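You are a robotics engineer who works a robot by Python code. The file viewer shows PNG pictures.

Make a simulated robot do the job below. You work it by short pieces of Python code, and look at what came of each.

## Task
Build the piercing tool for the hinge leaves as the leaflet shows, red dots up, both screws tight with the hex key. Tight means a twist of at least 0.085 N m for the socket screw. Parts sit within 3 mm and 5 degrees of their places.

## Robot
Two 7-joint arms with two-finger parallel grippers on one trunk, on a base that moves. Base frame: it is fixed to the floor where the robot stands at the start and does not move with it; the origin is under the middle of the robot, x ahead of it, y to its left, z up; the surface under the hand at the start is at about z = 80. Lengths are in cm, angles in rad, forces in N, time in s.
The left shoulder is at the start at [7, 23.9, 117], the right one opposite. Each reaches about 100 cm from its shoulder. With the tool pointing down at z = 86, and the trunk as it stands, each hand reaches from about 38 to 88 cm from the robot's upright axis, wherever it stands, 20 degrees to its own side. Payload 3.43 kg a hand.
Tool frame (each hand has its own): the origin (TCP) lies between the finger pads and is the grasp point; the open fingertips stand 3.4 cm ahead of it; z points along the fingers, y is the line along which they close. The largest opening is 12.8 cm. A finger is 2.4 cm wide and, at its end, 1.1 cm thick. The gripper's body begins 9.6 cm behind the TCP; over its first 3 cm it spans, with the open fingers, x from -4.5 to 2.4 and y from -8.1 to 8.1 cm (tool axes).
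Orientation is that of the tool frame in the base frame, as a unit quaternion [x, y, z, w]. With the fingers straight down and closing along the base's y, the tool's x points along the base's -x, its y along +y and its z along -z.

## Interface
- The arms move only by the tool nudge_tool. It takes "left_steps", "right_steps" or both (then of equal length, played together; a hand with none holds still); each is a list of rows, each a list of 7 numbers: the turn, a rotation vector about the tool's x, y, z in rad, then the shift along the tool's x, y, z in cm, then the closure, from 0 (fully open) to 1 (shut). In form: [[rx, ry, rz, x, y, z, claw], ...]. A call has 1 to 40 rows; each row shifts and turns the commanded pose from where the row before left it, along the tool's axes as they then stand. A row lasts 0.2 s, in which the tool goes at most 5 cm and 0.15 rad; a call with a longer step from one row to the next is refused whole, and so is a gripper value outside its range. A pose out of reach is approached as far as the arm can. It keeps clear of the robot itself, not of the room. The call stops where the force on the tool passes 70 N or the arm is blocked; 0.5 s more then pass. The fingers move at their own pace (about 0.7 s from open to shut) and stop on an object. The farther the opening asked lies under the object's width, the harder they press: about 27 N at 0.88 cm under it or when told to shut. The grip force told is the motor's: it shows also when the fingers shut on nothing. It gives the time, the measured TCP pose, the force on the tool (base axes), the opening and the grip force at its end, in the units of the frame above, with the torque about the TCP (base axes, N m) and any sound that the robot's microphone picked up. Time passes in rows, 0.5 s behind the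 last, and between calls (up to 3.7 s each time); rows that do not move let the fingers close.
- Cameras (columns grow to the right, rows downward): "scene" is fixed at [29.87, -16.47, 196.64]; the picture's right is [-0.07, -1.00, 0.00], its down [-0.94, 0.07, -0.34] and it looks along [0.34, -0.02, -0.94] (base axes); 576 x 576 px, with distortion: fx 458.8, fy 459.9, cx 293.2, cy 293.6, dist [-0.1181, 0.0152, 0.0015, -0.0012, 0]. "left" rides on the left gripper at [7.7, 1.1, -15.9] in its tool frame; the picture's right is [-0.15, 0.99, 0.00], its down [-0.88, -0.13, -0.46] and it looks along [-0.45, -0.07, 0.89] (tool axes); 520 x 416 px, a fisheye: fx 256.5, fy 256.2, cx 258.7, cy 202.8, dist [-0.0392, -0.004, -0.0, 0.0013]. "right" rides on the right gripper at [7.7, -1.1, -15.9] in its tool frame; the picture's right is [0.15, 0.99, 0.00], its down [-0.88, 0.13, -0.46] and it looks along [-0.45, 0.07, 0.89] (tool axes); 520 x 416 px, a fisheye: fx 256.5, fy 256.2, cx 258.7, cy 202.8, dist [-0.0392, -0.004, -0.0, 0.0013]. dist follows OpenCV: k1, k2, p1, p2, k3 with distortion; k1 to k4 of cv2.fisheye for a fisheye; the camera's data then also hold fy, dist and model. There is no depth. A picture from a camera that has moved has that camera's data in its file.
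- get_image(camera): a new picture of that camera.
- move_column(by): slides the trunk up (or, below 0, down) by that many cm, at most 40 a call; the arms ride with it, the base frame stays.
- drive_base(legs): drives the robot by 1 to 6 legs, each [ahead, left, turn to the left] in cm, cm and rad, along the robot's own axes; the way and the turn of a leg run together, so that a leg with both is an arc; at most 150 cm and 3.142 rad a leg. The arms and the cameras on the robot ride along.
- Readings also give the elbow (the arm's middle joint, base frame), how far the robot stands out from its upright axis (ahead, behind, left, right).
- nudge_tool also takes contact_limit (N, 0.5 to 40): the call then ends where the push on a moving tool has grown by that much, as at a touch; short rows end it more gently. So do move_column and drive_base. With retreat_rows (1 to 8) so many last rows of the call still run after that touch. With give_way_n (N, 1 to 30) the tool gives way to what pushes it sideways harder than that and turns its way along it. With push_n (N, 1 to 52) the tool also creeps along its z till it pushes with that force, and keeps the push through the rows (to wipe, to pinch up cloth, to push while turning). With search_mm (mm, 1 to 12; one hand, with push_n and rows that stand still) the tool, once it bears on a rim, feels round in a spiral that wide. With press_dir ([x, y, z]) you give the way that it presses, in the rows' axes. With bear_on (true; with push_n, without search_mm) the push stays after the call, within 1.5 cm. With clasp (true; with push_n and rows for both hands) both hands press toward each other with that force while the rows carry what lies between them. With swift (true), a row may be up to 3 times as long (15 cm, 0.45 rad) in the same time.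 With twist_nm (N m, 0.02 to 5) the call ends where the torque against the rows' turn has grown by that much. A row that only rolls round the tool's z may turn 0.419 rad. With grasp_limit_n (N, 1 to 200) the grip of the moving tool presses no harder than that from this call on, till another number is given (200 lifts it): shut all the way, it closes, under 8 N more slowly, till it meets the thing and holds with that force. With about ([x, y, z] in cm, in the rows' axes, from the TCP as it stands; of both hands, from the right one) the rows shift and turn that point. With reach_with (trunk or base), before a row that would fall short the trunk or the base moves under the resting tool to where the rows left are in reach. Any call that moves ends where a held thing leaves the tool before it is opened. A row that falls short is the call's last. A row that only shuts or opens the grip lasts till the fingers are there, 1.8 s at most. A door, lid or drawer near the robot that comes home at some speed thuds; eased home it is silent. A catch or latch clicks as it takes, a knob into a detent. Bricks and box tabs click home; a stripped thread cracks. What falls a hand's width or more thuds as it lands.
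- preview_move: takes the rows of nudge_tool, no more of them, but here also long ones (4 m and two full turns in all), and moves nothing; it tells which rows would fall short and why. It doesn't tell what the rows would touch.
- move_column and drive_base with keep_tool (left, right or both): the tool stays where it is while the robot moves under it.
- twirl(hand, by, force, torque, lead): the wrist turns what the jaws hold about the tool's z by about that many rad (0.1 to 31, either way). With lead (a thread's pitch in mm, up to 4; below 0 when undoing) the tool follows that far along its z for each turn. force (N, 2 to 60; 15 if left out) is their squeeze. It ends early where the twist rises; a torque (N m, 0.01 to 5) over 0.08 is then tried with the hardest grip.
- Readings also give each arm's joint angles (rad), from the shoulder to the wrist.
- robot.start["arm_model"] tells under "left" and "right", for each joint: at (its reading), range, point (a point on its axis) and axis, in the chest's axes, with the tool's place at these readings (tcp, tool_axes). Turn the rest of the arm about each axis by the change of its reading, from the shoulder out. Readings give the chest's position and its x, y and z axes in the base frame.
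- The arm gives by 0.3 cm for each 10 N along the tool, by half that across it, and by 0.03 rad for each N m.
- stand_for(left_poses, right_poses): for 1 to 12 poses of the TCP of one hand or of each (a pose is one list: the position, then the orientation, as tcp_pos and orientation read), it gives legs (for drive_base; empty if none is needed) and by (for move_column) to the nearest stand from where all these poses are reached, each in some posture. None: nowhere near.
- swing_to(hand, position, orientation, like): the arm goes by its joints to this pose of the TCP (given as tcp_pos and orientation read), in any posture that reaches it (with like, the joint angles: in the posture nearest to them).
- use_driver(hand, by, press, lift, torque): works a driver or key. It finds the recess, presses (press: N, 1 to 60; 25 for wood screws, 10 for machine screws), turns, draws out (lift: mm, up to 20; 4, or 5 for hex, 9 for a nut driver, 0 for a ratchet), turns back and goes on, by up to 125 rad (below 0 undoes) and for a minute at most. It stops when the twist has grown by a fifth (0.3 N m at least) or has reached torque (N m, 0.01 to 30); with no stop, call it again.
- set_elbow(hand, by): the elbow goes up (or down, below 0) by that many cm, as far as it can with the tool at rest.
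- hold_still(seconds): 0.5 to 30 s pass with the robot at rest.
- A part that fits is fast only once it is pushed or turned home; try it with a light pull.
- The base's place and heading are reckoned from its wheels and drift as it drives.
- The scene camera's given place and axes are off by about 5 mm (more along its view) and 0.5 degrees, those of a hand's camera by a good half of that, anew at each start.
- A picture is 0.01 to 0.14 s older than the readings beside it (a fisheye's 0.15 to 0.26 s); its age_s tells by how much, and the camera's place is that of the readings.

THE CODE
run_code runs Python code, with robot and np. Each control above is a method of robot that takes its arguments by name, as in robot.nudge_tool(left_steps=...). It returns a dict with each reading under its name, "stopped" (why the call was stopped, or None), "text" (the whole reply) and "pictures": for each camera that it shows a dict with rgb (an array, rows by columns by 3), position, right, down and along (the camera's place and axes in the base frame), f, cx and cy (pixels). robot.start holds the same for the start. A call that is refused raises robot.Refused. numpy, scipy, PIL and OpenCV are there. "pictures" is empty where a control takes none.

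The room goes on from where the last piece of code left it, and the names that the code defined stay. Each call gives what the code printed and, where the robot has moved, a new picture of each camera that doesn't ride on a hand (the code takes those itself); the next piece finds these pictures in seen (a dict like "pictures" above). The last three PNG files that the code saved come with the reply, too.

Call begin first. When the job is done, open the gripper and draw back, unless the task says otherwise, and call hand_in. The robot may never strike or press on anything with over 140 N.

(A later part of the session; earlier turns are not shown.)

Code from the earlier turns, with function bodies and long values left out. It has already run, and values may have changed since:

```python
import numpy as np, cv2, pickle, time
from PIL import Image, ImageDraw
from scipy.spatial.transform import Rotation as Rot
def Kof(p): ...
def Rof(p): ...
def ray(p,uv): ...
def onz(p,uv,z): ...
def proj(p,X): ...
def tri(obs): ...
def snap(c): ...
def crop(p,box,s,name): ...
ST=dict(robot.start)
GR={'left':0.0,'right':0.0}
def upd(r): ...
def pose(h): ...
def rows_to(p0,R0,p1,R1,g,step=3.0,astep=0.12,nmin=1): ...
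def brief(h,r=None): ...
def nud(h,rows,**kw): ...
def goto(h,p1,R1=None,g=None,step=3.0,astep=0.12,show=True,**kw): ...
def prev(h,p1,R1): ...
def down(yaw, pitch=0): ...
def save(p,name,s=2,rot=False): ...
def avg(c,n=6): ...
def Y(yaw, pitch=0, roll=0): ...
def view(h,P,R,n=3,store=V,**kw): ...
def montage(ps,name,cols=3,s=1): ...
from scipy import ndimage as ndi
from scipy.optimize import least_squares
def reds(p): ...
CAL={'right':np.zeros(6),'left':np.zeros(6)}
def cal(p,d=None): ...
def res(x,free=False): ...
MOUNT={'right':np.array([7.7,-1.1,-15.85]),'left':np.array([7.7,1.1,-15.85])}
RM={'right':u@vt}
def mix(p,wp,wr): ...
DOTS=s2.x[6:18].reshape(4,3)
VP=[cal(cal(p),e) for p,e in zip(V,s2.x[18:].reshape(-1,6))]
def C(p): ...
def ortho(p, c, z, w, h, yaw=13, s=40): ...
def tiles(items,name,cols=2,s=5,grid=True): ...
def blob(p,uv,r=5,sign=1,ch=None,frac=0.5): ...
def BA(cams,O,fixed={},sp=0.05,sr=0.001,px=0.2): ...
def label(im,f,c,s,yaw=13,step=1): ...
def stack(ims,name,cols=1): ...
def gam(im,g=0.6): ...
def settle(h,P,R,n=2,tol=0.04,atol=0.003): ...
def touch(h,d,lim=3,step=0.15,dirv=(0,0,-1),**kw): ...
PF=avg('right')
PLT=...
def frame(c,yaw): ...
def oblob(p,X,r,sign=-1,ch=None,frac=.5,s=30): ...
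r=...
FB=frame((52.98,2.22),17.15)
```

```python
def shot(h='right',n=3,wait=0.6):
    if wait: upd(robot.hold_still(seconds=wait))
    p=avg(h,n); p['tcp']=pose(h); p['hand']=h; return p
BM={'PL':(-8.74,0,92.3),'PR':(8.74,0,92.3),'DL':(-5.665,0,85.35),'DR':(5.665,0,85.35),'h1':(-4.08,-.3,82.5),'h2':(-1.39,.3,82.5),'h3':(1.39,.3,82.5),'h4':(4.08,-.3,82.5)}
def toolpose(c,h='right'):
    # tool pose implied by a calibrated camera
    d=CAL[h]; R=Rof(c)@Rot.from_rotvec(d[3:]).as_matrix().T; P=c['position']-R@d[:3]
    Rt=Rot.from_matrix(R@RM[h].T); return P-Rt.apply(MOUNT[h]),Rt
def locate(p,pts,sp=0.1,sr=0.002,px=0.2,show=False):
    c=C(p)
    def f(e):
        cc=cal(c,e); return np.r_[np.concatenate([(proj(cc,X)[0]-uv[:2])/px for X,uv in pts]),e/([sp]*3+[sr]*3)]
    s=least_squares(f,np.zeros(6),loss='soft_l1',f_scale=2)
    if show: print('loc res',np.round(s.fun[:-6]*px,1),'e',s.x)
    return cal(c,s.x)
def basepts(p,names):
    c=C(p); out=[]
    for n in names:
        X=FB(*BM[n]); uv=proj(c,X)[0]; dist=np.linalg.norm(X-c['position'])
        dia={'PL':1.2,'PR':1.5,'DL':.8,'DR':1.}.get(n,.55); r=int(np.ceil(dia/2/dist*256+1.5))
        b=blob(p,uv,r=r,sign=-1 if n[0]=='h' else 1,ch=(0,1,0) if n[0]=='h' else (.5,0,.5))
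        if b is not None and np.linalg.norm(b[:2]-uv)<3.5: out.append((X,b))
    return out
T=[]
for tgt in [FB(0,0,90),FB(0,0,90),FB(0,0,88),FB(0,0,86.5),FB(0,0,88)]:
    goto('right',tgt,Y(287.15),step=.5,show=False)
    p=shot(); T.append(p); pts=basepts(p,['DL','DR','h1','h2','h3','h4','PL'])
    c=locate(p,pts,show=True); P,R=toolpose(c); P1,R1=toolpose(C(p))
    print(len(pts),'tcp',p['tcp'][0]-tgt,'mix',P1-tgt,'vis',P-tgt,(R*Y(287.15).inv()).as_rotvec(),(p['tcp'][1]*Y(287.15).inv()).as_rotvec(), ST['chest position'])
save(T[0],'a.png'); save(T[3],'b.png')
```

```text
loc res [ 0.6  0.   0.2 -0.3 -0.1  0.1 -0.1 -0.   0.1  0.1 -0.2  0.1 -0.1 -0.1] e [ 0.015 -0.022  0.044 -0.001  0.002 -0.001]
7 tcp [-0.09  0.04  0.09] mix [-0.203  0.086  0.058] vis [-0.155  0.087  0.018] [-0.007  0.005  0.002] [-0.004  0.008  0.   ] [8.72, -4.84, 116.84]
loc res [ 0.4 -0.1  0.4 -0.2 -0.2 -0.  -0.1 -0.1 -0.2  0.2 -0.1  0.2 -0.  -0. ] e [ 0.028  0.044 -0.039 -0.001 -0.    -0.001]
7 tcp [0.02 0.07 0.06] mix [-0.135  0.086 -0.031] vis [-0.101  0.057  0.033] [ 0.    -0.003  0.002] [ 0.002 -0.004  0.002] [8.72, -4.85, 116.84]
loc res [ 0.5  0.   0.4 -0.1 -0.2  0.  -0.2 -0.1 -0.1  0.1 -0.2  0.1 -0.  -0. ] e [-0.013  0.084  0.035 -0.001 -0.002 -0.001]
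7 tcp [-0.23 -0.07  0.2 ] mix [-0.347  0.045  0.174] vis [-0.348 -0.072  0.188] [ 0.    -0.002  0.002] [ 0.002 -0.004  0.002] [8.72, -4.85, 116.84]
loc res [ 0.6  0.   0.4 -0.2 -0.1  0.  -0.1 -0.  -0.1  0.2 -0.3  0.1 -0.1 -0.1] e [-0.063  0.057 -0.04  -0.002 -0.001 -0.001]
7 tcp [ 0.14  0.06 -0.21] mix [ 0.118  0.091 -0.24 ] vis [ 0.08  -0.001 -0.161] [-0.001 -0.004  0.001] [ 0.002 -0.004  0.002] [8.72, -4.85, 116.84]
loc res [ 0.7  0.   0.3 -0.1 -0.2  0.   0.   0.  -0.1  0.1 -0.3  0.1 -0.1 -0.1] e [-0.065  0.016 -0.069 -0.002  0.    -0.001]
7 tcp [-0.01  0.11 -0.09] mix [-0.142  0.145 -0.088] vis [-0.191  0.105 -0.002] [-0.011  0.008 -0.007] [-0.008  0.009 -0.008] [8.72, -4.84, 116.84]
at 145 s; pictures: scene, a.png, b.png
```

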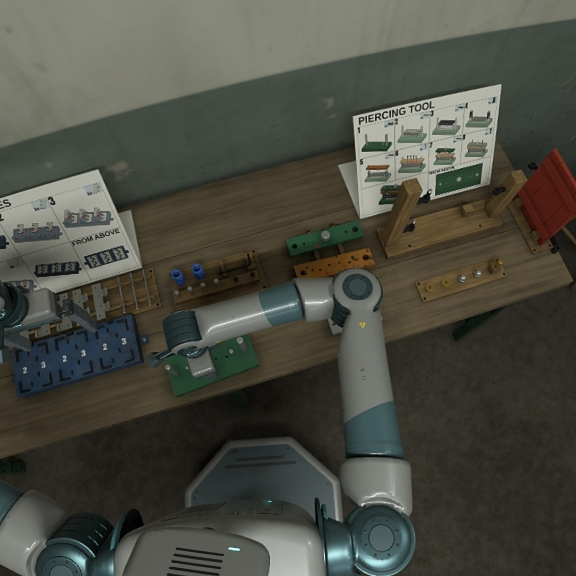

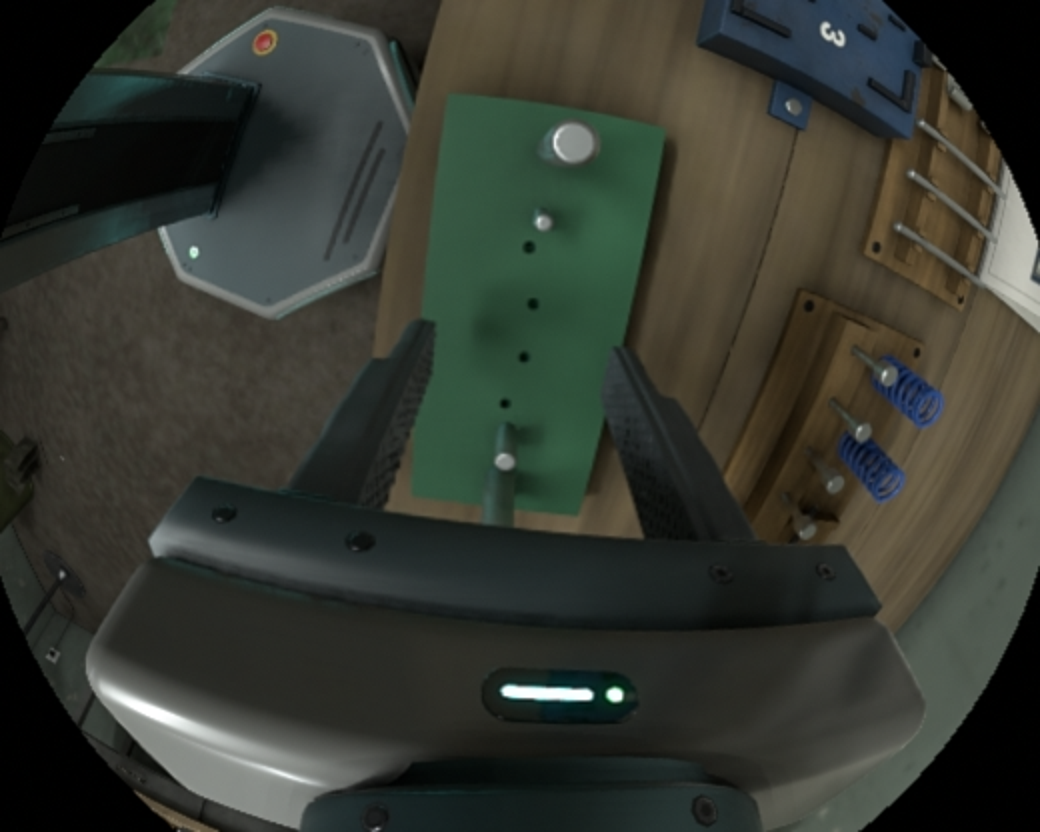

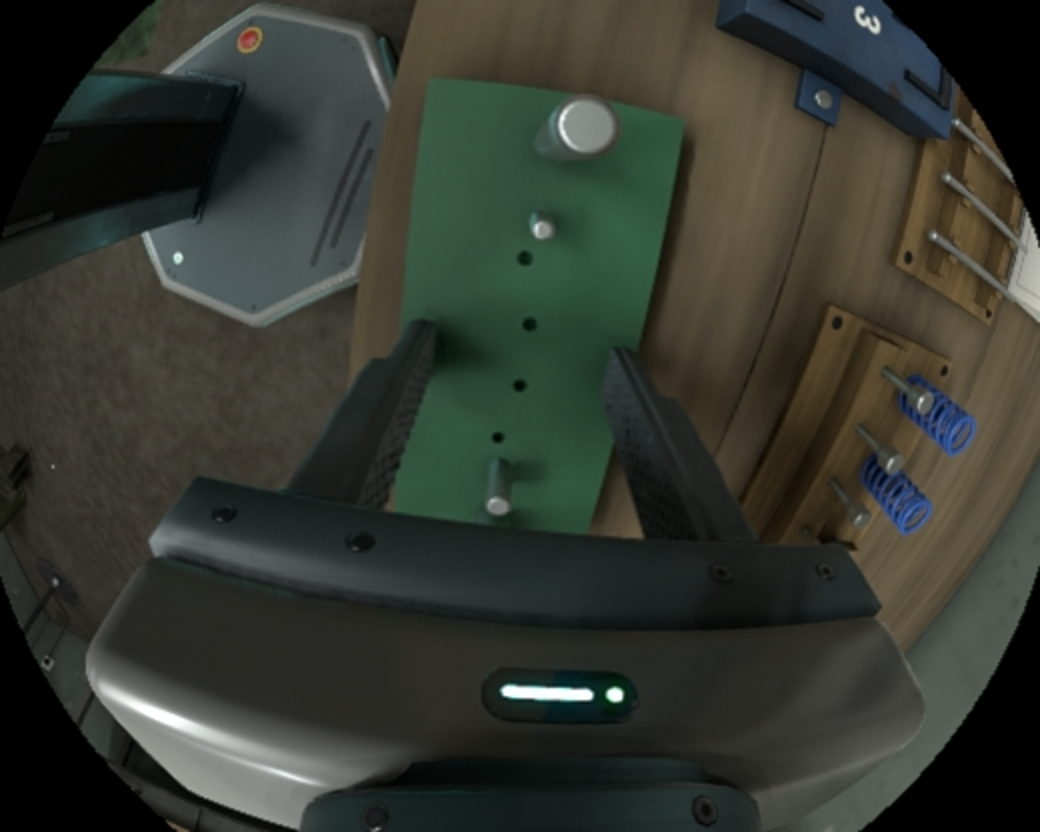

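```python
RB=Y(287.15)
def rel(h,d=(0,0,0),w=(0,0,0),n=None,step=0.5,R=None,**kw):
    R=R or pose(h)[1]; d=np.array(d,float); w=np.array(w,float)
    n=n or int(max(1,np.ceil(np.linalg.norm(d)/step),np.ceil(np.linalg.norm(w)/0.1)))
    rows=rows_to(np.zeros(3),R,d,Rot.from_rotvec(w)*R,GR[h],1e9,1e9,n)
    for i in range(0,n,40):
        r=nud(h,rows[i:i+40],**kw)
        if r['stopped']: break
    return r
cmd=FB(0,0,88).copy()
for d in [(0,0,0),(0,0,2),(0,0,2),(0,0,-2),(0,0,-2),(0,0,-1),(.05,0,0),(.05,0,0),(.05,0,0),(.05,0,0),(-.1,0,0),(-.1,0,0),(0,.05,0),(0,.05,0),(0,.05,0),(0,-.15,0),(0,0,-.5),(0,0,-.3)]:
    rel('right',d,R=RB); cmd+=d
    p=shot(n=2); pts=basepts(p,['DL','DR','h1','h2','h3','h4','PL'])
    c=locate(p,pts); P,R=toolpose(c)
    print(np.array(d),len(pts),'tcp',p['tcp'][0]-cmd,'vis',P-cmd,(R*RB.inv()).as_rotvec(),(p['tcp'][1]*RB.inv()).as_rotvec(), ST['chest position'])
```

```text
[0 0 0] 7 tcp [-0.01  0.1  -0.09] vis [-0.186  0.102 -0.   ] [-0.011  0.008 -0.007] [-0.008  0.009 -0.008] [8.72, -4.84, 116.84]
[0 0 2] 7 tcp [-0.09  0.03 -0.01] vis [-0.12  -0.032  0.051] [-0.01   0.008 -0.008] [-0.008  0.009 -0.008] [8.72, -4.84, 116.84]
[0 0 2] 7 tcp [ 0.03 -0.12  0.13] vis [-0.013 -0.054  0.066] [-0.01   0.008 -0.007] [-0.008  0.009 -0.008] [8.72, -4.84, 116.84]
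[ 0  0 -2] 7 tcp [-0.11  0.07 -0.12] vis [-0.175  0.038 -0.024] [-0.01   0.008 -0.008] [-0.008  0.009 -0.008] [8.72, -4.84, 116.84]
[ 0  0 -2] 7 tcp [-0.1  -0.16 -0.04] vis [-0.117 -0.095  0.061] [-0.01   0.009 -0.007] [-0.007  0.008 -0.006] [8.72, -4.84, 116.84]
[ 0  0 -1] 7 tcp [ 0.15 -0.15  0.09] vis [ 0.037 -0.209  0.084] [-0.009  0.008 -0.006] [-0.007  0.008 -0.006] [8.72, -4.85, 116.84]
[0.05 0.   0.  ] 7 tcp [ 0.1  -0.15  0.09] vis [-0.013 -0.215  0.092] [-0.009  0.008 -0.006] [-0.007  0.008 -0.006] [8.72, -4.85, 116.84]
[0.05 0.   0.  ] 7 tcp [0.03 0.02 0.18] vis [-0.07  -0.043  0.115] [-0.009  0.009 -0.006] [-0.007  0.008 -0.006] [8.72, -4.85, 116.84]
[0.05 0.   0.  ] 7 tcp [ 0.17 -0.06  0.06] vis [-0.025 -0.058  0.113] [-0.01   0.008 -0.006] [-0.007  0.008 -0.006] [8.72, -4.85, 116.84]
[0.05 0.   0.  ] 7 tcp [ 0.12 -0.06  0.06] vis [-0.077 -0.059  0.114] [-0.01   0.008 -0.006] [-0.007  0.008 -0.006] [8.72, -4.85, 116.84]
[-0.1  0.   0. ] 7 tcp [-0.13  0.01  0.03] vis [-0.095 -0.057  0.124] [-0.01   0.008 -0.006] [-0.007  0.008 -0.006] [8.72, -4.85, 116.84]
[-0.1  0.   0. ] 7 tcp [0.03 0.   0.08] vis [-0.11  -0.054  0.129] [-0.01   0.008 -0.006] [-0.007  0.008 -0.006] [8.72, -4.84, 116.84]
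[0.   0.05 0.  ] 7 tcp [ 0.03 -0.05  0.08] vis [-0.108 -0.104  0.131] [-0.01   0.008 -0.006] [-0.007  0.008 -0.006] [8.72, -4.85, 116.84]
[0.   0.05 0.  ] 6 tcp [0.03 0.08 0.2 ] vis [-0.019 -0.093  0.143] [-0.01   0.01  -0.007] [-0.007  0.008 -0.006] [8.72, -4.84, 116.84]
[0.   0.05 0.  ] 7 tcp [ 0.02 -0.01  0.1 ] vis [-0.034 -0.052  0.163] [-0.009  0.007 -0.006] [-0.007  0.008 -0.006] [8.72, -4.84, 116.84]
[ 0.   -0.15  0.  ] 7 tcp [0.06 0.05 0.16] vis [-0.061 -0.11   0.159] [-0.01   0.008 -0.007] [-0.007  0.008 -0.006] [8.72, -4.85, 116.84]
[ 0.   0.  -0.5] 7 tcp [-0.02 -0.07  0.15] vis [-0.104 -0.113  0.17 ] [-0.011  0.01  -0.007] [-0.01   0.01  -0.008] [8.72, -4.85, 116.84]
[ 0.   0.  -0.3] 7 tcp [-0.07  0.05  0.02] vis [-0.066 -0.063  0.075] [-0.011  0.008 -0.007] [-0.01   0.01  -0.008] [8.72, -4.84, 116.84]
at 167 s; pictures: scene
```

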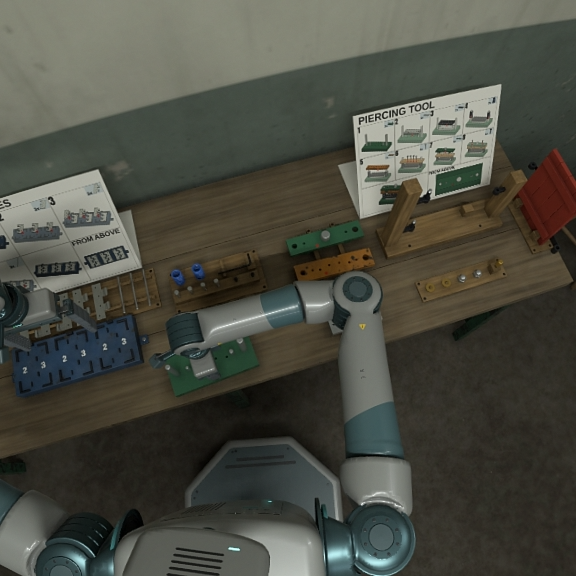

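```python
def adj(h,d=(0,0,0),w=(0,0,0),up=0.5,tw=0.03,R=None,pause=1,**kw):
    # small correction by way of a detour (up and a small twist), to get out of the dead band
    R=R or pose(h)[1]; d=np.array(d,float); w=np.array(w,float)
    P1=d+[0,0,up]; R2=Rot.from_rotvec(w)*R; R1=Rot.from_rotvec([0,0,tw])*R2
    rows=rows_to(np.zeros(3),R,P1,R1,GR[h],4,.14)+[[0,0,0,0,0,0,GR[h]]]*pause+rows_to(P1,R1,d,R2,GR[h],4,.14)
    return nud(h,rows,**kw)
def vis():
    p=shot(n=2); pts=basepts(p,['DL','DR','h1','h2','h3','h4','PL'])
    c=locate(p,pts); P,R=toolpose(c)
    print('tcp',p['tcp'][0]-cmd,'vis',P-cmd,(R*RB.inv()).as_rotvec(),(p['tcp'][1]*RB.inv()).as_rotvec())
for d,w in [((0,0,0),(0,0,0)),((0,0,0),(.008,-.009,.007)),((0,0,0),(0,0,0)),((.05,0,0),(0,0,0)),((.05,0,0),(0,0,0)),((0,.05,0),(0,0,0)),((0,.05,0),(0,0,.003)),((0,0,0),(0,0,-.003))]:
    adj('right',d,w,R=RB); cmd+=d; print(d,w,end=' '); vis()
for k in range(3):
    rel('right',(0,0,-.4),n=1,R=RB); cmd+=(0,0,-.4); vis()
for k in range(2):
    rel('right',(0,0,1.5),n=1,R=RB); cmd+=(0,0,1.5); vis()
for k in range(2):
    rel('right',(0,0,-1),n=10,R=RB); cmd+=(0,0,-1); vis()
```

```text
(0, 0, 0) (0, 0, 0) tcp [-0.07  0.14  0.06] vis [-0.144  0.003  0.084] [-0.005  0.011 -0.003] [-0.001  0.008 -0.003]
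(0, 0, 0) (0.008, -0.009, 0.007) tcp [-0.06  0.02  0.17] vis [-0.093 -0.017  0.264] [-0.003 -0.     0.003] [ 0.002 -0.007  0.004]
(0, 0, 0) (0, 0, 0) tcp [0.   0.03 0.03] vis [-0.128 -0.069  0.119] [-0.002 -0.002  0.005] [ 0.001 -0.006  0.004]
(0.05, 0, 0) (0, 0, 0) tcp [-0.01  0.11  0.17] vis [-0.145 -0.011  0.111] [-0.004 -0.     0.005] [-0.002 -0.003  0.004]
(0.05, 0, 0) (0, 0, 0) tcp [-0.09  0.    0.05] vis [-0.186  0.033  0.075] [ 0.004 -0.002  0.006] [ 0.006 -0.002  0.004]
(0, 0.05, 0) (0, 0, 0) tcp [-0.17  0.03  0.1 ] vis [-0.149 -0.025  0.124] [ 0.001 -0.     0.006] [0.001 0.002 0.004]
(0, 0.05, 0) (0, 0, 0.003) tcp [-0.26 -0.06  0.14] vis [-0.293 -0.083  0.166] [-0.002 -0.006  0.006] [-0.001 -0.004  0.004]
(0, 0, 0) (0, 0, -0.003) tcp [-0.16  0.02  0.17] vis [-0.223 -0.093  0.173] [-0.005 -0.002  0.005] [-0.002 -0.003  0.004]
tcp [-0.15  0.16  0.19] vis [-0.217  0.015  0.241] [-0.003 -0.002  0.004] [-0.002 -0.006  0.004]
tcp [-0.03  0.17  0.51] vis [-0.207  0.023  0.527] [-0.003  0.003  0.006] [-0.002  0.001  0.007]
tcp [-0.03  0.17  0.91] vis [-0.203  0.023  0.92 ] [-0.003  0.003  0.006] [-0.002  0.001  0.007]
tcp [-0.08  0.06  0.11] vis [-0.124  0.017  0.151] [-0.003 -0.005  0.005] [-0.002 -0.006  0.004]
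tcp [-0.11  0.09  0.12] vis [-0.118  0.077  0.078] [-0.003 -0.004  0.005] [-0.002 -0.006  0.004]
tcp [-0.08  0.05  0.19] vis [-0.103 -0.045  0.22 ] [-0.003 -0.004  0.004] [-0.002 -0.006  0.004]
tcp [-0.2   0.02  0.17] vis [-0.214 -0.047  0.127] [-0.004 -0.004  0.005] [-0.002 -0.006  0.004]
at 192 s; pictures: scene
```

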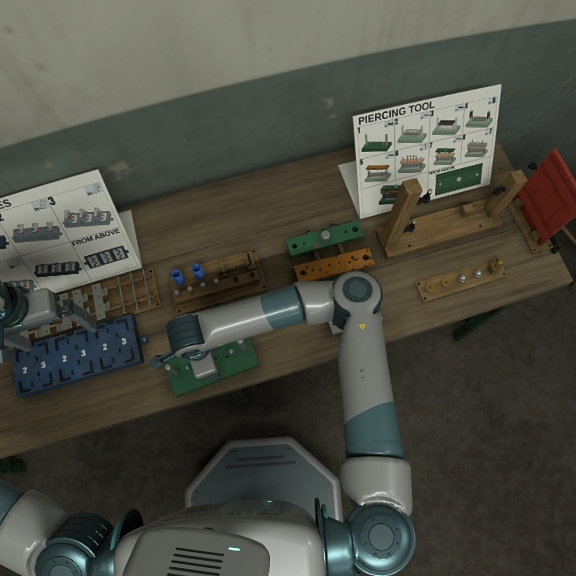

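```python
a=np.radians(13); c0=DOTS[0]+2.9*np.array([np.sin(a),-np.cos(a),0])+1.4*np.array([np.cos(a),np.sin(a),0]); F=frame(c0,13)
for (u1,v1),(u2,v2) in [((-3.8,-2.85),(-4.02,-3.12)),((2.75,-2.85),(2.55,-3.12))]:
    print(tri([(VP[1],proj(VP[1],F(u1,v1,DOTS[0][2]))[0]),(VP[3],proj(VP[3],F(u2,v2,DOTS[0][2]))[0])]))
goto('right',FB(0,0,98),Y(287),show=False)
c,yw=PLT['die']; RD=Y(270+yw)
goto('right',[*c,97],RD,g=1-6.8/12.8,show=False)
goto('right',[*c,88],RD)
p=shot(); cc=C(p)
im,f=ortho(cc,c,82.76,18,9,s=50); label(im,f,c,50).save('a.png'); save(p,'b.png')
print(toolpose(cc)[0])
```

```text
(array([ 57.298, -32.231,  81.137]), [array([0.1, 0.1]), array([ 0.1, -0.1])])
(array([ 58.852, -39.056,  81.073]), [array([0.1, 0.1]), array([ 0.1, -0.1])])
right t 198.3 p [ 61.62 -34.58  88.13] z [-0.001 -0.002 -1.   ] yawx -76.93 F [0.5, -0.2, 0.0] M [-0.04, -0.03, -0.01] gap 6.83 gf 0.0 stop None
[ 61.537 -34.55   88.16 ]
at 199 s; pictures: scene, a.png, b.png
```

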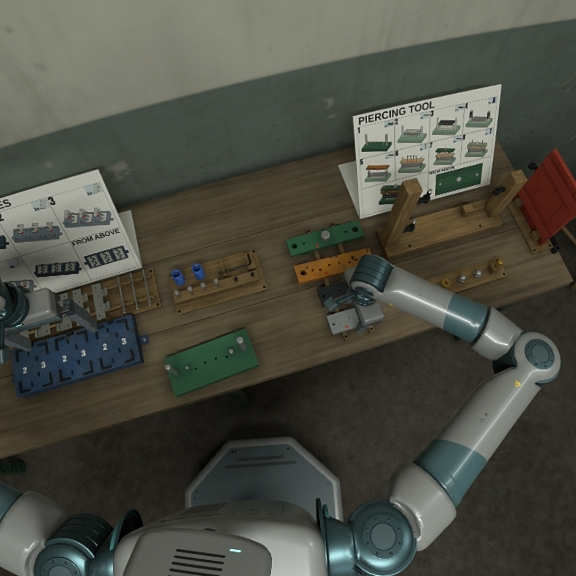

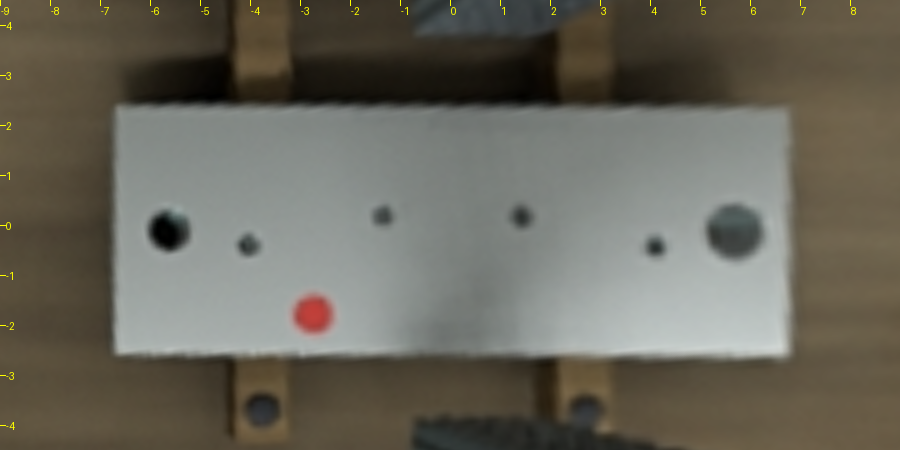

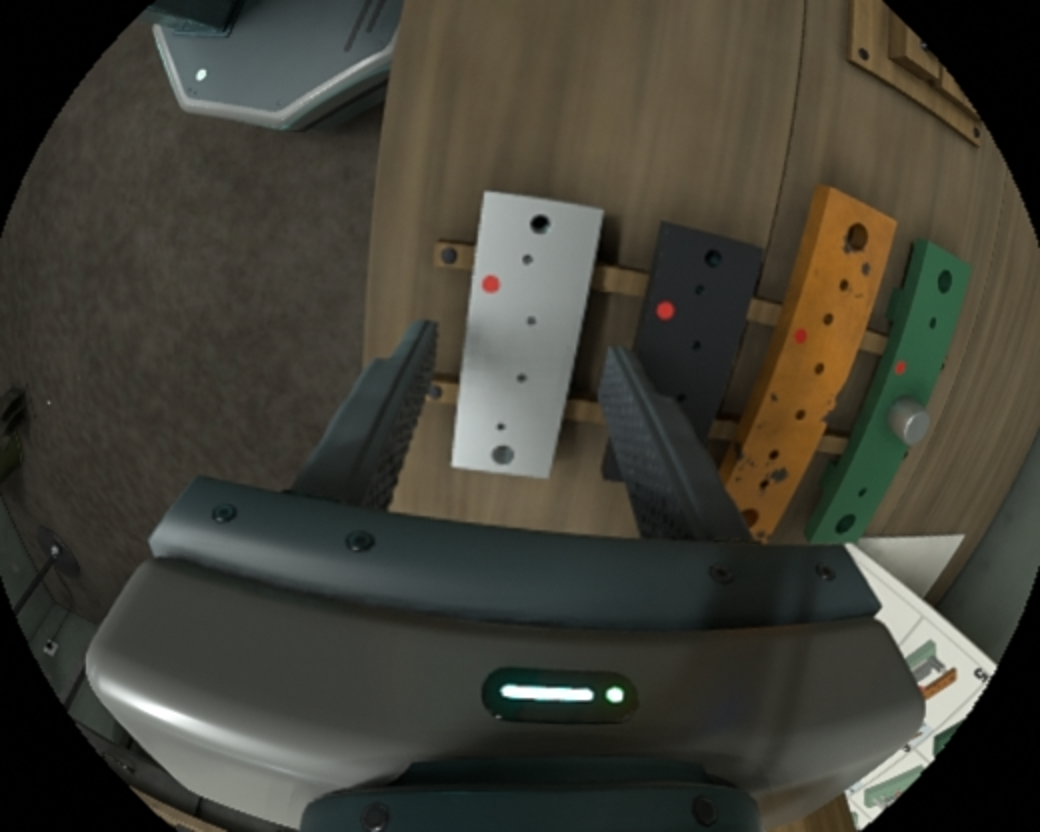

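```python
def uv2(u,v,yaw,z=0):
    a=np.radians(yaw); return np.array([u*np.sin(a)+v*np.cos(a),-u*np.cos(a)+v*np.sin(a),z])
def grip(h,g,n=1,**kw):
    GR[h]=g; r=nud(h,[[0,0,0,0,0,0,g]]*n,**kw); brief(h); return r
rel('right',uv2(.2,.1,13,-1),R=RD); 
r=rel('right',(0,0,84.72-87.13),R=RD,contact_limit=6); brief('right')
grip('right',1.0,2)
p=shot(); save(p,'a.png')
rel('right',(0,0,1.5),R=RD,step=.3); upd(robot.hold_still(seconds=1)); brief('right')
p=shot(); save(p,'b.png'); PH=p
```

```text
right t 201.7 p [ 61.89 -34.78  84.79] z [-0.001 -0.002 -1.   ] yawx -76.93 F [-0.6, 0.3, 0.8] M [0.02, 0.02, -0.02] gap 6.83 gf 0.0 stop None
right t 202.4 p [ 61.88 -34.83  84.78] z [-0.001 -0.002 -1.   ] yawx -76.93 F [-1.9, -1.3, 0.4] M [0.13, -0.03, 0.05] gap 4.99 gf 27.0 stop None
right t 205.4 p [ 61.85 -34.93  86.43] z [-0.004 -0.002 -1.   ] yawx -76.93 F [0.8, 0.2, -7.5] M [-0.01, 0.01, 0.01] gap 4.99 gf 27.2 stop None
at 206 s; pictures: scene, a.png, b.png
```

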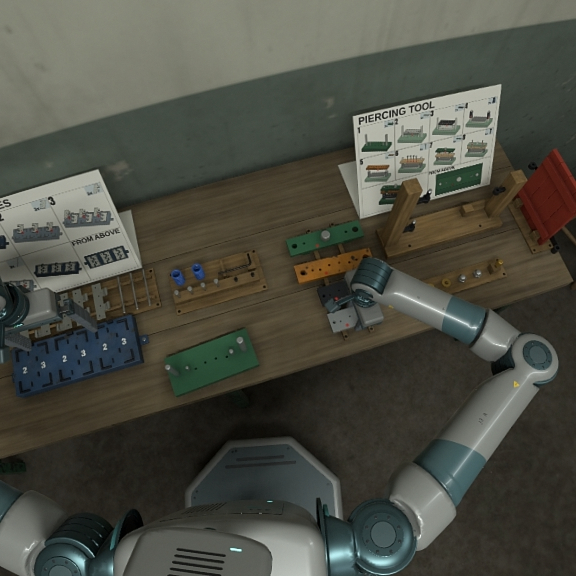

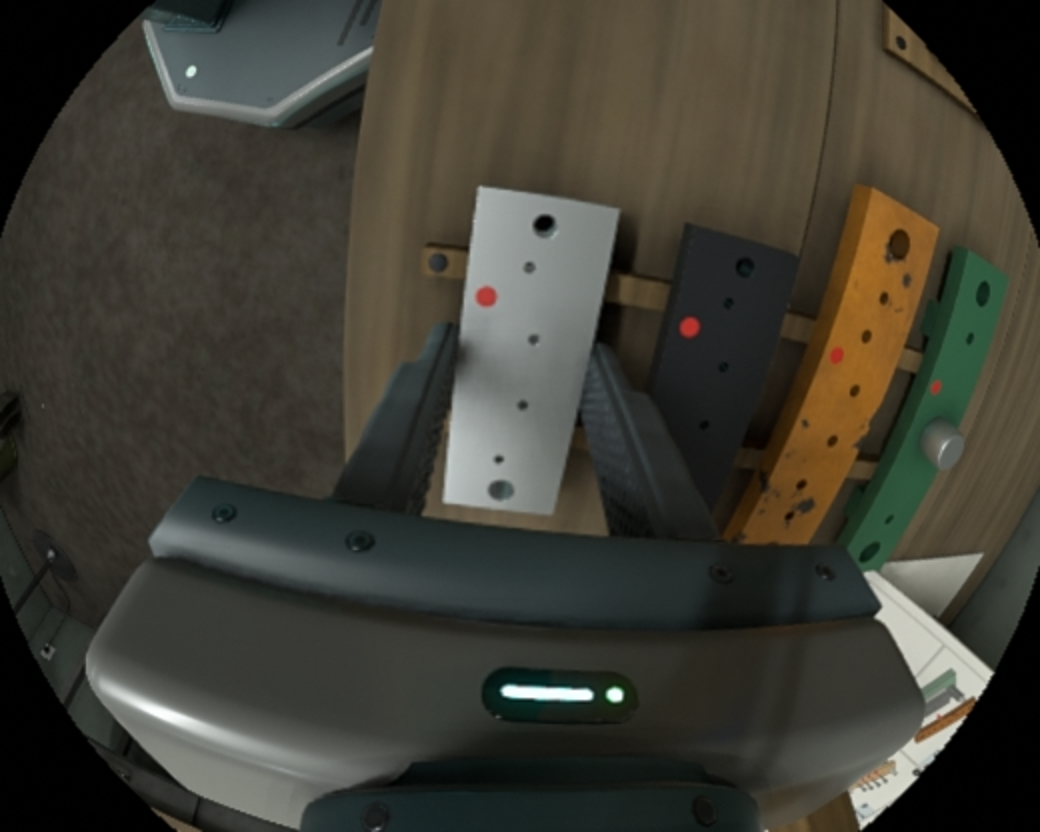

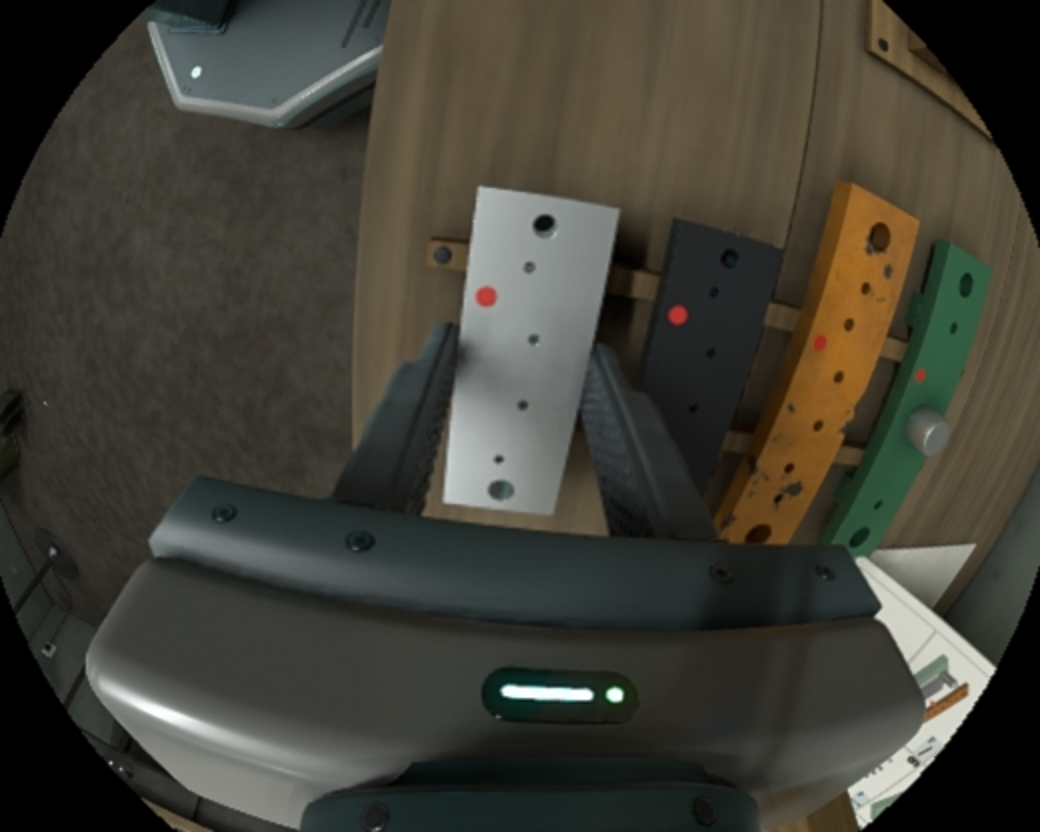

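```python
def samp(p,uv):
    im=p['rgb'].astype(np.float32); uv=np.array(uv,np.float32).reshape(1,-1,2)
    return cv2.remap(im,uv[...,0],uv[...,1],cv2.INTER_CUBIC)[0]
def edge_at(c,X,n,feat,w=0.45,minc=8,chk=None):
    t=np.linspace(-w,w,37); uv=proj(c,X+t[:,None]*n)
    if uv.min()<3 or uv[:,0].max()>516 or uv[:,1].max()>412: return None
    col=samp(c,uv); s=feat(col)
    if chk is not None and not chk(col): return None
    g=-np.gradient(ndi.gaussian_filter1d(s,1.5)); i=np.argmax(g)
    if i<5 or i>31 or s[max(0,i-7):i-3].mean()-s[i+4:i+8].mean()<minc: return None
    j=np.arange(i-4,i+5); ww=np.maximum(g[j]-0.3*g[i],0); t0=(t[j]*ww).sum()/ww.sum()
    return proj(c,X+t0*n)[0],t0
green=lambda col: col[:,1]-0.5*(col[:,0]+col[:,2])-0.4*np.abs(col[:,0]-col[:,2])*0+0.5*(col[:,2]-col[:,0])
def gchk(col):
    a=col[:6].mean(0); b=col[-6:].mean(0); return a[1]>1.2*a[0] and b[0]>=b[1] and b[0]>1.15*b[2]
EO={'L':10.93,'R':10.93,'F':5.0,'B':5.0}
def base_edges(c,umax=9):
    o=FB(0,0,0); ex=FB(1,0,0)-o; eb=FB(0,1,0)-o; out=[]
    for k,Xs,n in [('L',[FB(-EO['L'],v,82.5) for v in np.arange(-4.4,4.5,.4)],-ex),('R',[FB(EO['R'],v,82.5) for v in np.arange(-4.4,4.5,.4)],ex),('F',[FB(u,-EO['F'],82.5) for u in np.arange(-10.4,umax,.5)],-eb),('B',[FB(u,EO['B'],82.5) for u in np.arange(-10.4,umax,.5)],eb)]:
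        for X in Xs:
            e=edge_at(c,X,n,green,chk=gchk)
            if e is not None: out.append((k,X,n,e[0],e[1]))
    return out
for p in T:
    c=locate(p,basepts(p,['DL','DR','h1','h2','h3','h4','PL'])); E=base_edges(c); o=FB(0,0,0)
    s=''
    for k in 'LFB':
        t=np.array([e[4] for e in E if e[0]==k]); al=np.array([(e[1]-o)@(uv2(0,1,17.15) if k=='L' else uv2(1,0,17.15)) for e in E if e[0]==k])
        if len(t)>3: pf=np.polyfit(al,t,1); s+=f"{k} n{len(t)} mean {t.mean():.3f} slope {pf[0]:.4f} sd {np.std(t-np.polyval(pf,al)):.3f} | "
    print(s)
def fit_plate(c,F0,z,holes,it=2,ch=(0,1,0),sign=-1,tilt=0.004,zs=0.08,show=True):
    # returns origin and rotation (columns u,v,up) of a plate, from hole centres
    o=F0(0,0,z); M=np.array([F0(1,0,z)-o,F0(0,1,z)-o,[0,0,1]]).T; o0=o.copy(); M0=M.copy()
    for _ in range(it):
        ob=[]
        for u,v,r,*kw in holes:
            X=o+M@[u,v,0]; b=oblob(c,X,r,**(kw[0] if kw else dict(ch=ch,sign=sign)))
            if b is not None and np.linalg.norm(b[0]-X)<.35 and abs(b[1]-2*r)<.25: ob.append((np.array([u,v,0]),proj(c,b[0])[0]))
        def f(x):
            Mx=Rot.from_rotvec(x[3:]).as_matrix()@M0
            return np.r_[np.concatenate([(proj(c,o0+x[:3]+Mx@q)[0]-uv)/.2 for q,uv in ob]),x[2]/zs,x[3:5]/tilt]
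        s=least_squares(f,np.zeros(6),loss='soft_l1',f_scale=1.5); o=o0+s.x[:3]; M=Rot.from_rotvec(s.x[3:]).as_matrix()@M0
    if show: print('plate n',len(ob),'res',np.round(s.fun[:-3]*.2,1),'x',s.x)
    return o,M
H4=[(-4.08,-.3),(-1.39,.29),(1.39,.29),(4.08,-.3)]
DIEH=[(-5.665,0,.4),(5.665,0,.54)]+[(u,v,.2) for u,v in H4]
cc=C(PH); P,R=toolpose(cc); print(P)
o,M=fit_plate(cc,frame(P[:2],13),P[2]-2.0,DIEH,zs=.15)
def incam(c,o,M): R=Rof(c); return R.T@(o-c['position']),R.T@M
def inworld(c,h): R=Rof(c); return c['position']+R@h[0],R@h[1]
HELD=incam(cc,o,M); print(R.inv().apply(o-P),R.inv().as_matrix()@M)
```

```text
L n23 mean 0.002 slope 0.0038 sd 0.017 | F n25 mean -0.067 slope -0.0011 sd 0.013 | B n30 mean 0.016 slope 0.0016 sd 0.017 | 
L n23 mean 0.007 slope 0.0011 sd 0.014 | F n24 mean -0.051 slope 0.0003 sd 0.013 | B n31 mean 0.015 slope 0.0011 sd 0.024 | 
L n19 mean 0.014 slope 0.0002 sd 0.010 | F n25 mean -0.059 slope -0.0004 sd 0.014 | B n29 mean 0.018 slope 0.0006 sd 0.022 | 
L n18 mean -0.012 slope 0.0008 sd 0.009 | F n22 mean -0.063 slope 0.0036 sd 0.023 | B n29 mean 0.004 slope 0.0004 sd 0.018 | 
L n23 mean -0.007 slope 0.0024 sd 0.007 | F n25 mean -0.054 slope 0.0005 sd 0.063 | B n28 mean 0.008 slope 0.0017 sd 0.018 | 
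[ 61.851 -34.885  86.329]
plate n 6 res [ 0.3  0.7  0.2  0.1 -0.2 -0.3  0.  -0.2 -0.2 -0.1 -0.   0.1] x [ 0.009  0.092  0.017  0.002  0.    -0.001]
[0.089 0.036 1.983] [[-1.    -0.002 -0.003]
 [-0.002  1.    -0.004]
 [ 0.003 -0.004 -1.   ]]
at 206 s; pictures: none, as the robot has not moved
```

```python
EO.update(F=4.96,B=4.995)
def loc_base(p,names=('PL',),show=False,extra=[]):
    c0=C(p); c=c0; pts=basepts(p,names)+extra
    for it in range(2):
        E=base_edges(c)
        uv=np.array([e[3] for e in E]); X=np.array([e[1] for e in E]); N=np.array([e[2] for e in E])
        def f(e):
            cc=cal(c0,e); d=((onz(cc,uv,82.5)-X)*N).sum(1)/0.04
            return np.r_[d,np.concatenate([(proj(cc,Xp)[0]-u[:2])/.3 for Xp,u in pts]+[np.zeros(0)]),e/([.1]*3+[.002]*3)]
        s=least_squares(f,np.zeros(6),loss='soft_l1',f_scale=1); c=cal(c0,s.x)
    if show: print('edges',{k:sum(e[0]==k for e in E) for k in 'LRFB'},'sd',np.round(np.median(np.abs(s.fun[:len(E)]))*.04,3),'pts',np.round(s.fun[len(E):-6]*.3,1),'e',s.x)
    return c
def inbase(X):
    o=FB(0,0,0); X=np.array(X)-o; return np.array([X@(FB(1,0,0)-o),X@(FB(0,1,0)-o),X[2]])
def plate_err(p,thick,names=('PL',),show=True):
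    c=loc_base(p,names,show=show); o,M=inworld(c,HELD)
    ob=o-M[:,2]*thick
    M0=np.array([FB(1,0,0)-FB(0,0,0),FB(0,1,0)-FB(0,0,0),[0,0,1]]).T
    w=Rot.from_matrix(M0@M.T).as_rotvec()
    d=FB(0,0,ob[2])-ob
    print('bottom centre in base',inbase(ob),'need turn',w,'F',ST['right_wrist_force'],'M',ST['right_moment'])
    return d,w,c,ob
P,R=pose('right')
goto('right',[P[0],P[1],100],RD,step=1.5,show=False)
goto('right',FB(0,0,100),RB,step=2,show=False)
goto('right',FB(0,0,92),RB,step=1)
p=shot(); d,w,c,ob=plate_err(p,1.72); save(p,'a.png')
```

```text
right t 215.6 p [52.9   2.07 92.21] z [-0.001 -0.004 -1.   ] yawx -73.07 F [0.3, 1.3, -7.5] M [0.0, 0.0, -0.01] gap 4.99 gf 27.6 stop None
edges {'L': 23, 'R': 5, 'F': 28, 'B': 26} sd 0.02 pts [ 0.2 -0.2] e [ 0.032 -0.035  0.01  -0.001 -0.001 -0.   ]
bottom centre in base [-0.07  -0.056 88.476] need turn [0.003 0.003 0.005] F [-0.6, 0.0, -8.1] M [0.0, 0.03, 0.01]
at 216 s; pictures: scene, a.png
```

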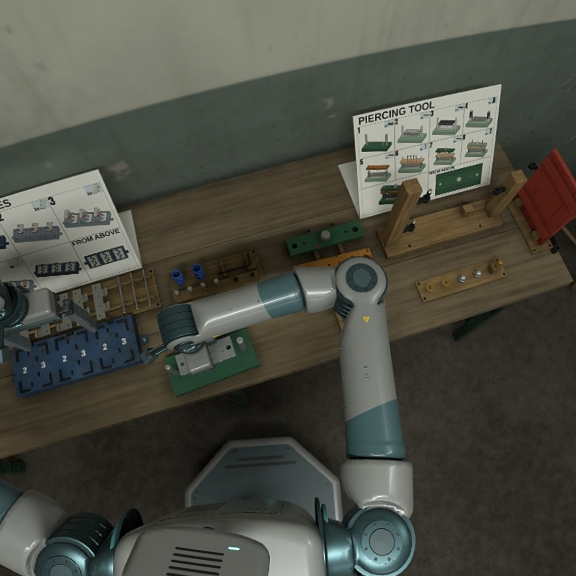

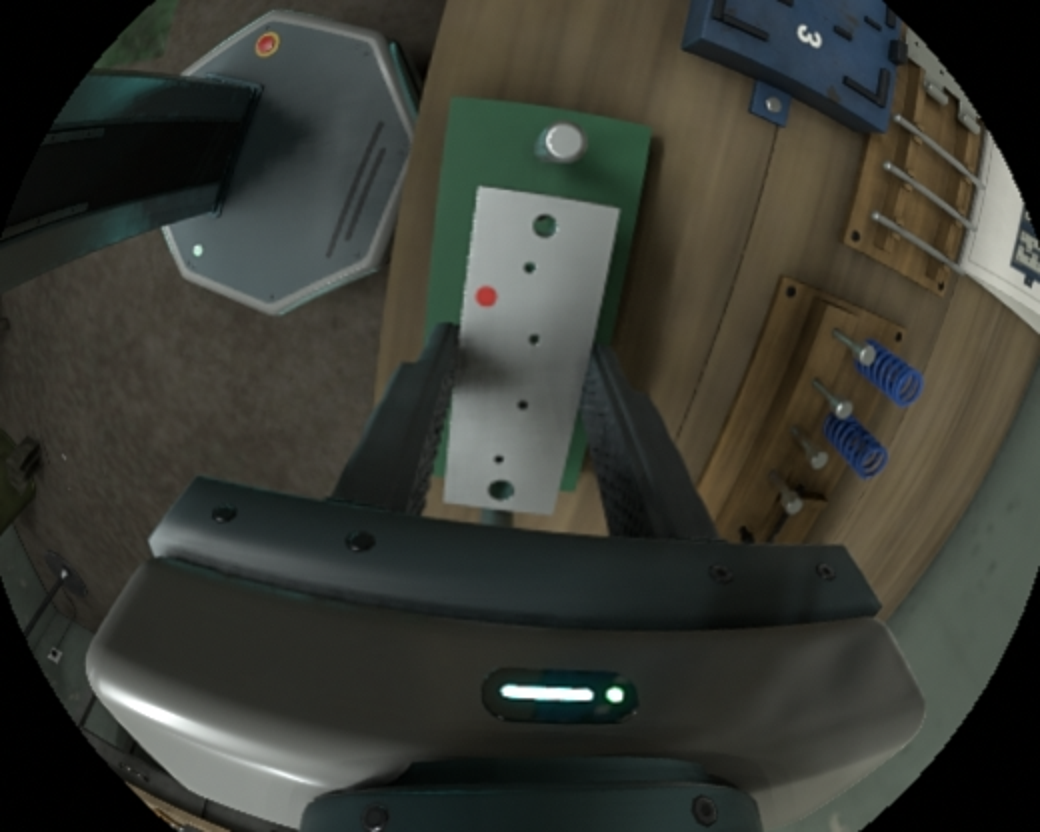

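```python
rel('right',d+[0,0,85.7-ob[2]],w,R=RB,step=.5)
p=shot(); d,w,c,ob=plate_err(p,1.72)
def overlay(c,name,circles,box=(200,50,340,270),s=5):
    im=Image.fromarray(c['rgb']).crop(box); im=im.resize((im.width*s,im.height*s),Image.BICUBIC); dr=ImageDraw.Draw(im)
    for X,r,col in circles:
        a=np.linspace(0,2*np.pi,25); q=(proj(c,np.array(X)+r*np.c_[np.cos(a),np.sin(a),0*a])-box[:2]+.5)*s
        for t in q: dr.ellipse([t[0]-1,t[1]-1,t[0]+1,t[1]+1],fill=col)
    if name: im.save(name)
    return im
o,M=inworld(c,HELD)
overlay(c,'a.png',[(FB(*BM['DL']),.3,'red'),(FB(*BM['PL']),.5,'red'),(o+M@[-5.665,0,0],.41,'yellow'),(o+M@[5.665,0,0],.54,'yellow')],box=(230,50,320,140),s=10)
```

```text
edges {'L': 20, 'R': 5, 'F': 26, 'B': 25} sd 0.015 pts [ 1.1 -0. ] e [ 0.055  0.052 -0.045 -0.002 -0.007 -0.002]
bottom centre in base [ 0.057 -0.064 85.703] need turn [ 0.001 -0.005 -0.002] F [0.3, 0.3, -9.2] M [-0.01, 0.0, 0.0]
at 218 s; pictures: scene, a.png
```

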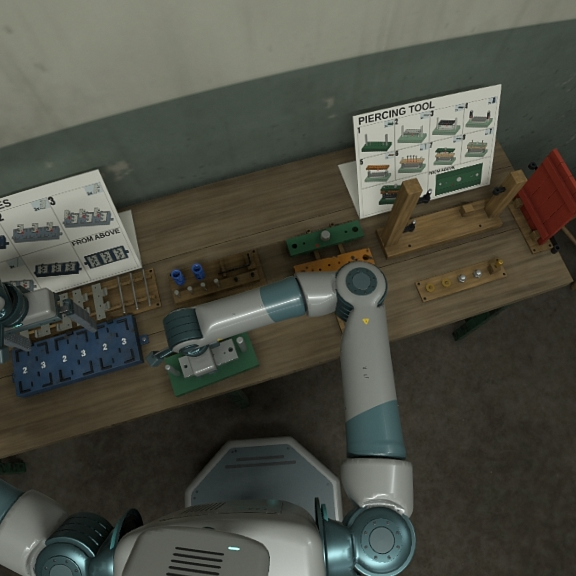

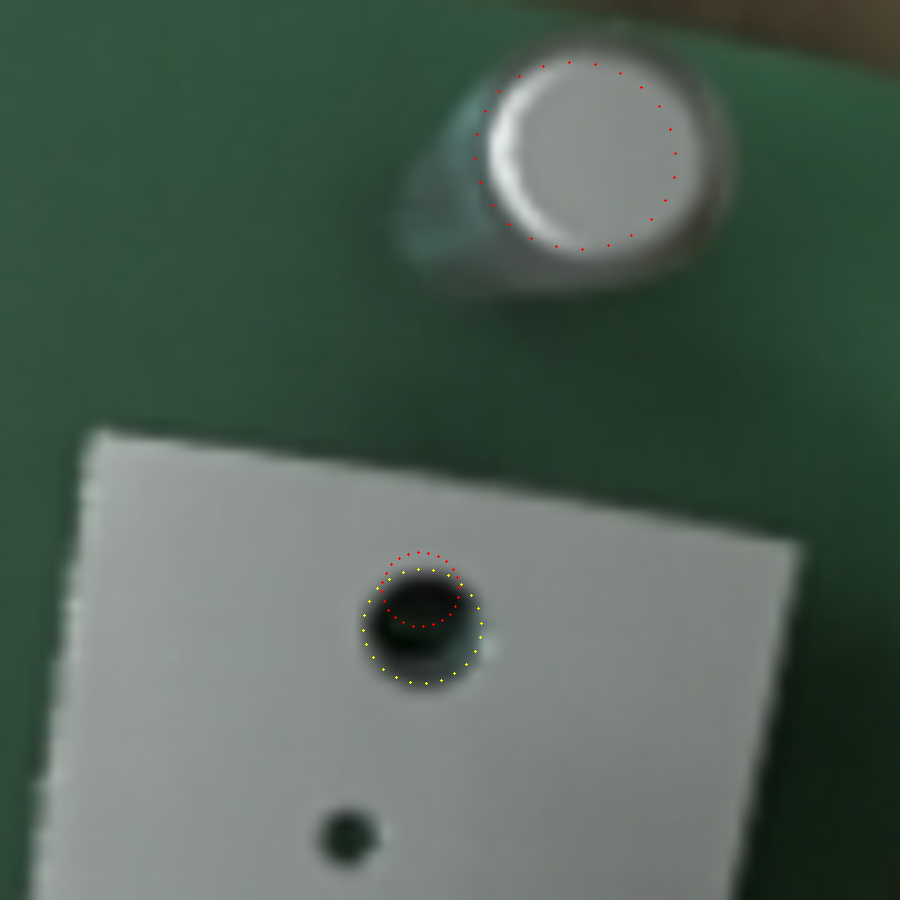

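```python
EO.update(F=4.977,B=4.977)
d,w,c,ob=plate_err(p,1.72,names=())
print(proj(c,FB(*BM['PL'])), proj(c,FB(-8.74,0,92.5)))
rel('right',d*[1,1,0],R=RB)
p=shot(); d,w,c,ob=plate_err(p,1.72,names=())
def lower(h,dz,lim=6,step=0.1,R=None,**kw):
    r=rel(h,(0,0,-dz),step=step,R=R,contact_limit=lim,**kw); brief(h)
    for l in r['text'].split('\n'):
        if 'sound' in l or 'heard' in l: print(l)
    return r
r=lower('right',1.0,6,R=RB)
p=shot(); d,w,c,ob=plate_err(p,1.72,names=())
```

```text
edges {'L': 20, 'R': 5, 'F': 26, 'B': 25} sd 0.013 pts [] e [-0.1    0.029 -0.038 -0.003 -0.001 -0.001]
bottom centre in base [ 0.057 -0.101 85.69 ] need turn [-0.001  0.    -0.003] F [0.3, 0.3, -9.2] M [-0.01, 0.0, 0.0]
[[288.788  65.276]] [[289.248  65.03 ]]
edges {'L': 20, 'R': 6, 'F': 26, 'B': 25} sd 0.012 pts [] e [-0.098  0.054 -0.044 -0.002 -0.001  0.001]
bottom centre in base [ 0.016  0.025 85.631] need turn [-0.004  0.    -0.003] F [0.3, -1.4, -8.5] M [-0.04, 0.01, 0.02]
right t 222.0 p [53.13  2.15 88.36] z [-0.007 -0.002 -1.   ] yawx -72.59 F [-4.8, 0.8, -6.9] M [-0.05, 0.17, -0.03] gap 4.99 gf 27.5 stop None
edges {'L': 19, 'R': 0, 'F': 25, 'B': 25} sd 0.016 pts [] e [-0.019  0.033 -0.083 -0.    -0.    -0.   ]
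bottom centre in base [-0.002  0.014 84.636] need turn [-0.003 -0.002 -0.003] F [-3.5, 0.0, -6.4] M [-0.01, 0.07, -0.02]
at 223 s; pictures: scene
```

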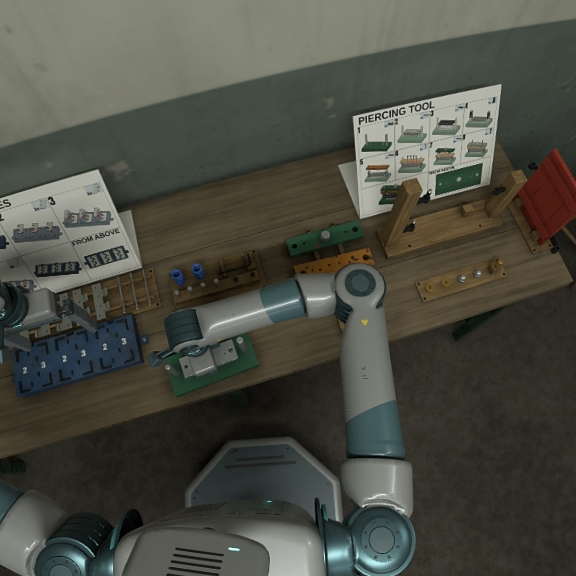

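```python
r=rel('right',(-0.05,0,-1.5),step=.1,R=RB,contact_limit=9); brief('right')
p=shot(); d,w,c,ob=plate_err(p,1.72,names=())
r=lower('right',1.0,10,R=RB)
p=shot(); d,w,c,ob=plate_err(p,1.72,names=()); save(p,'a.png')
```

```text
right t 226.1 p [53.09  2.16 86.93] z [-0.002  0.001 -1.   ] yawx -72.5 F [-0.4, -0.3, -8.5] M [-0.03, 0.02, -0.02] gap 4.99 gf 27.7 stop None
edges {'L': 18, 'R': 0, 'F': 24, 'B': 25} sd 0.003 pts [] e [-0.112  0.091 -0.026 -0.001 -0.001 -0.001]
bottom centre in base [-0.009 -0.009 83.278] need turn [-0.003  0.    -0.003] F [0.3, 2.3, -7.7] M [0.03, 0.02, -0.01]
right t 229.0 p [52.97  2.25 86.07] z [-0.003 -0.    -1.   ] yawx -72.5 F [-1.4, 0.7, -1.9] M [-0.01, -0.1, 0.0] gap 4.99 gf 27.3 stop None
edges {'L': 18, 'R': 0, 'F': 24, 'B': 25} sd 0.005 pts [] e [-0.104  0.002  0.036 -0.    -0.001 -0.   ]
bottom centre in base [-0.008 -0.008 82.435] need turn [-0.003 -0.001 -0.004] F [-1.9, -1.1, 1.5] M [0.05, -0.08, 0.03]
at 230 s; pictures: scene, a.png
```

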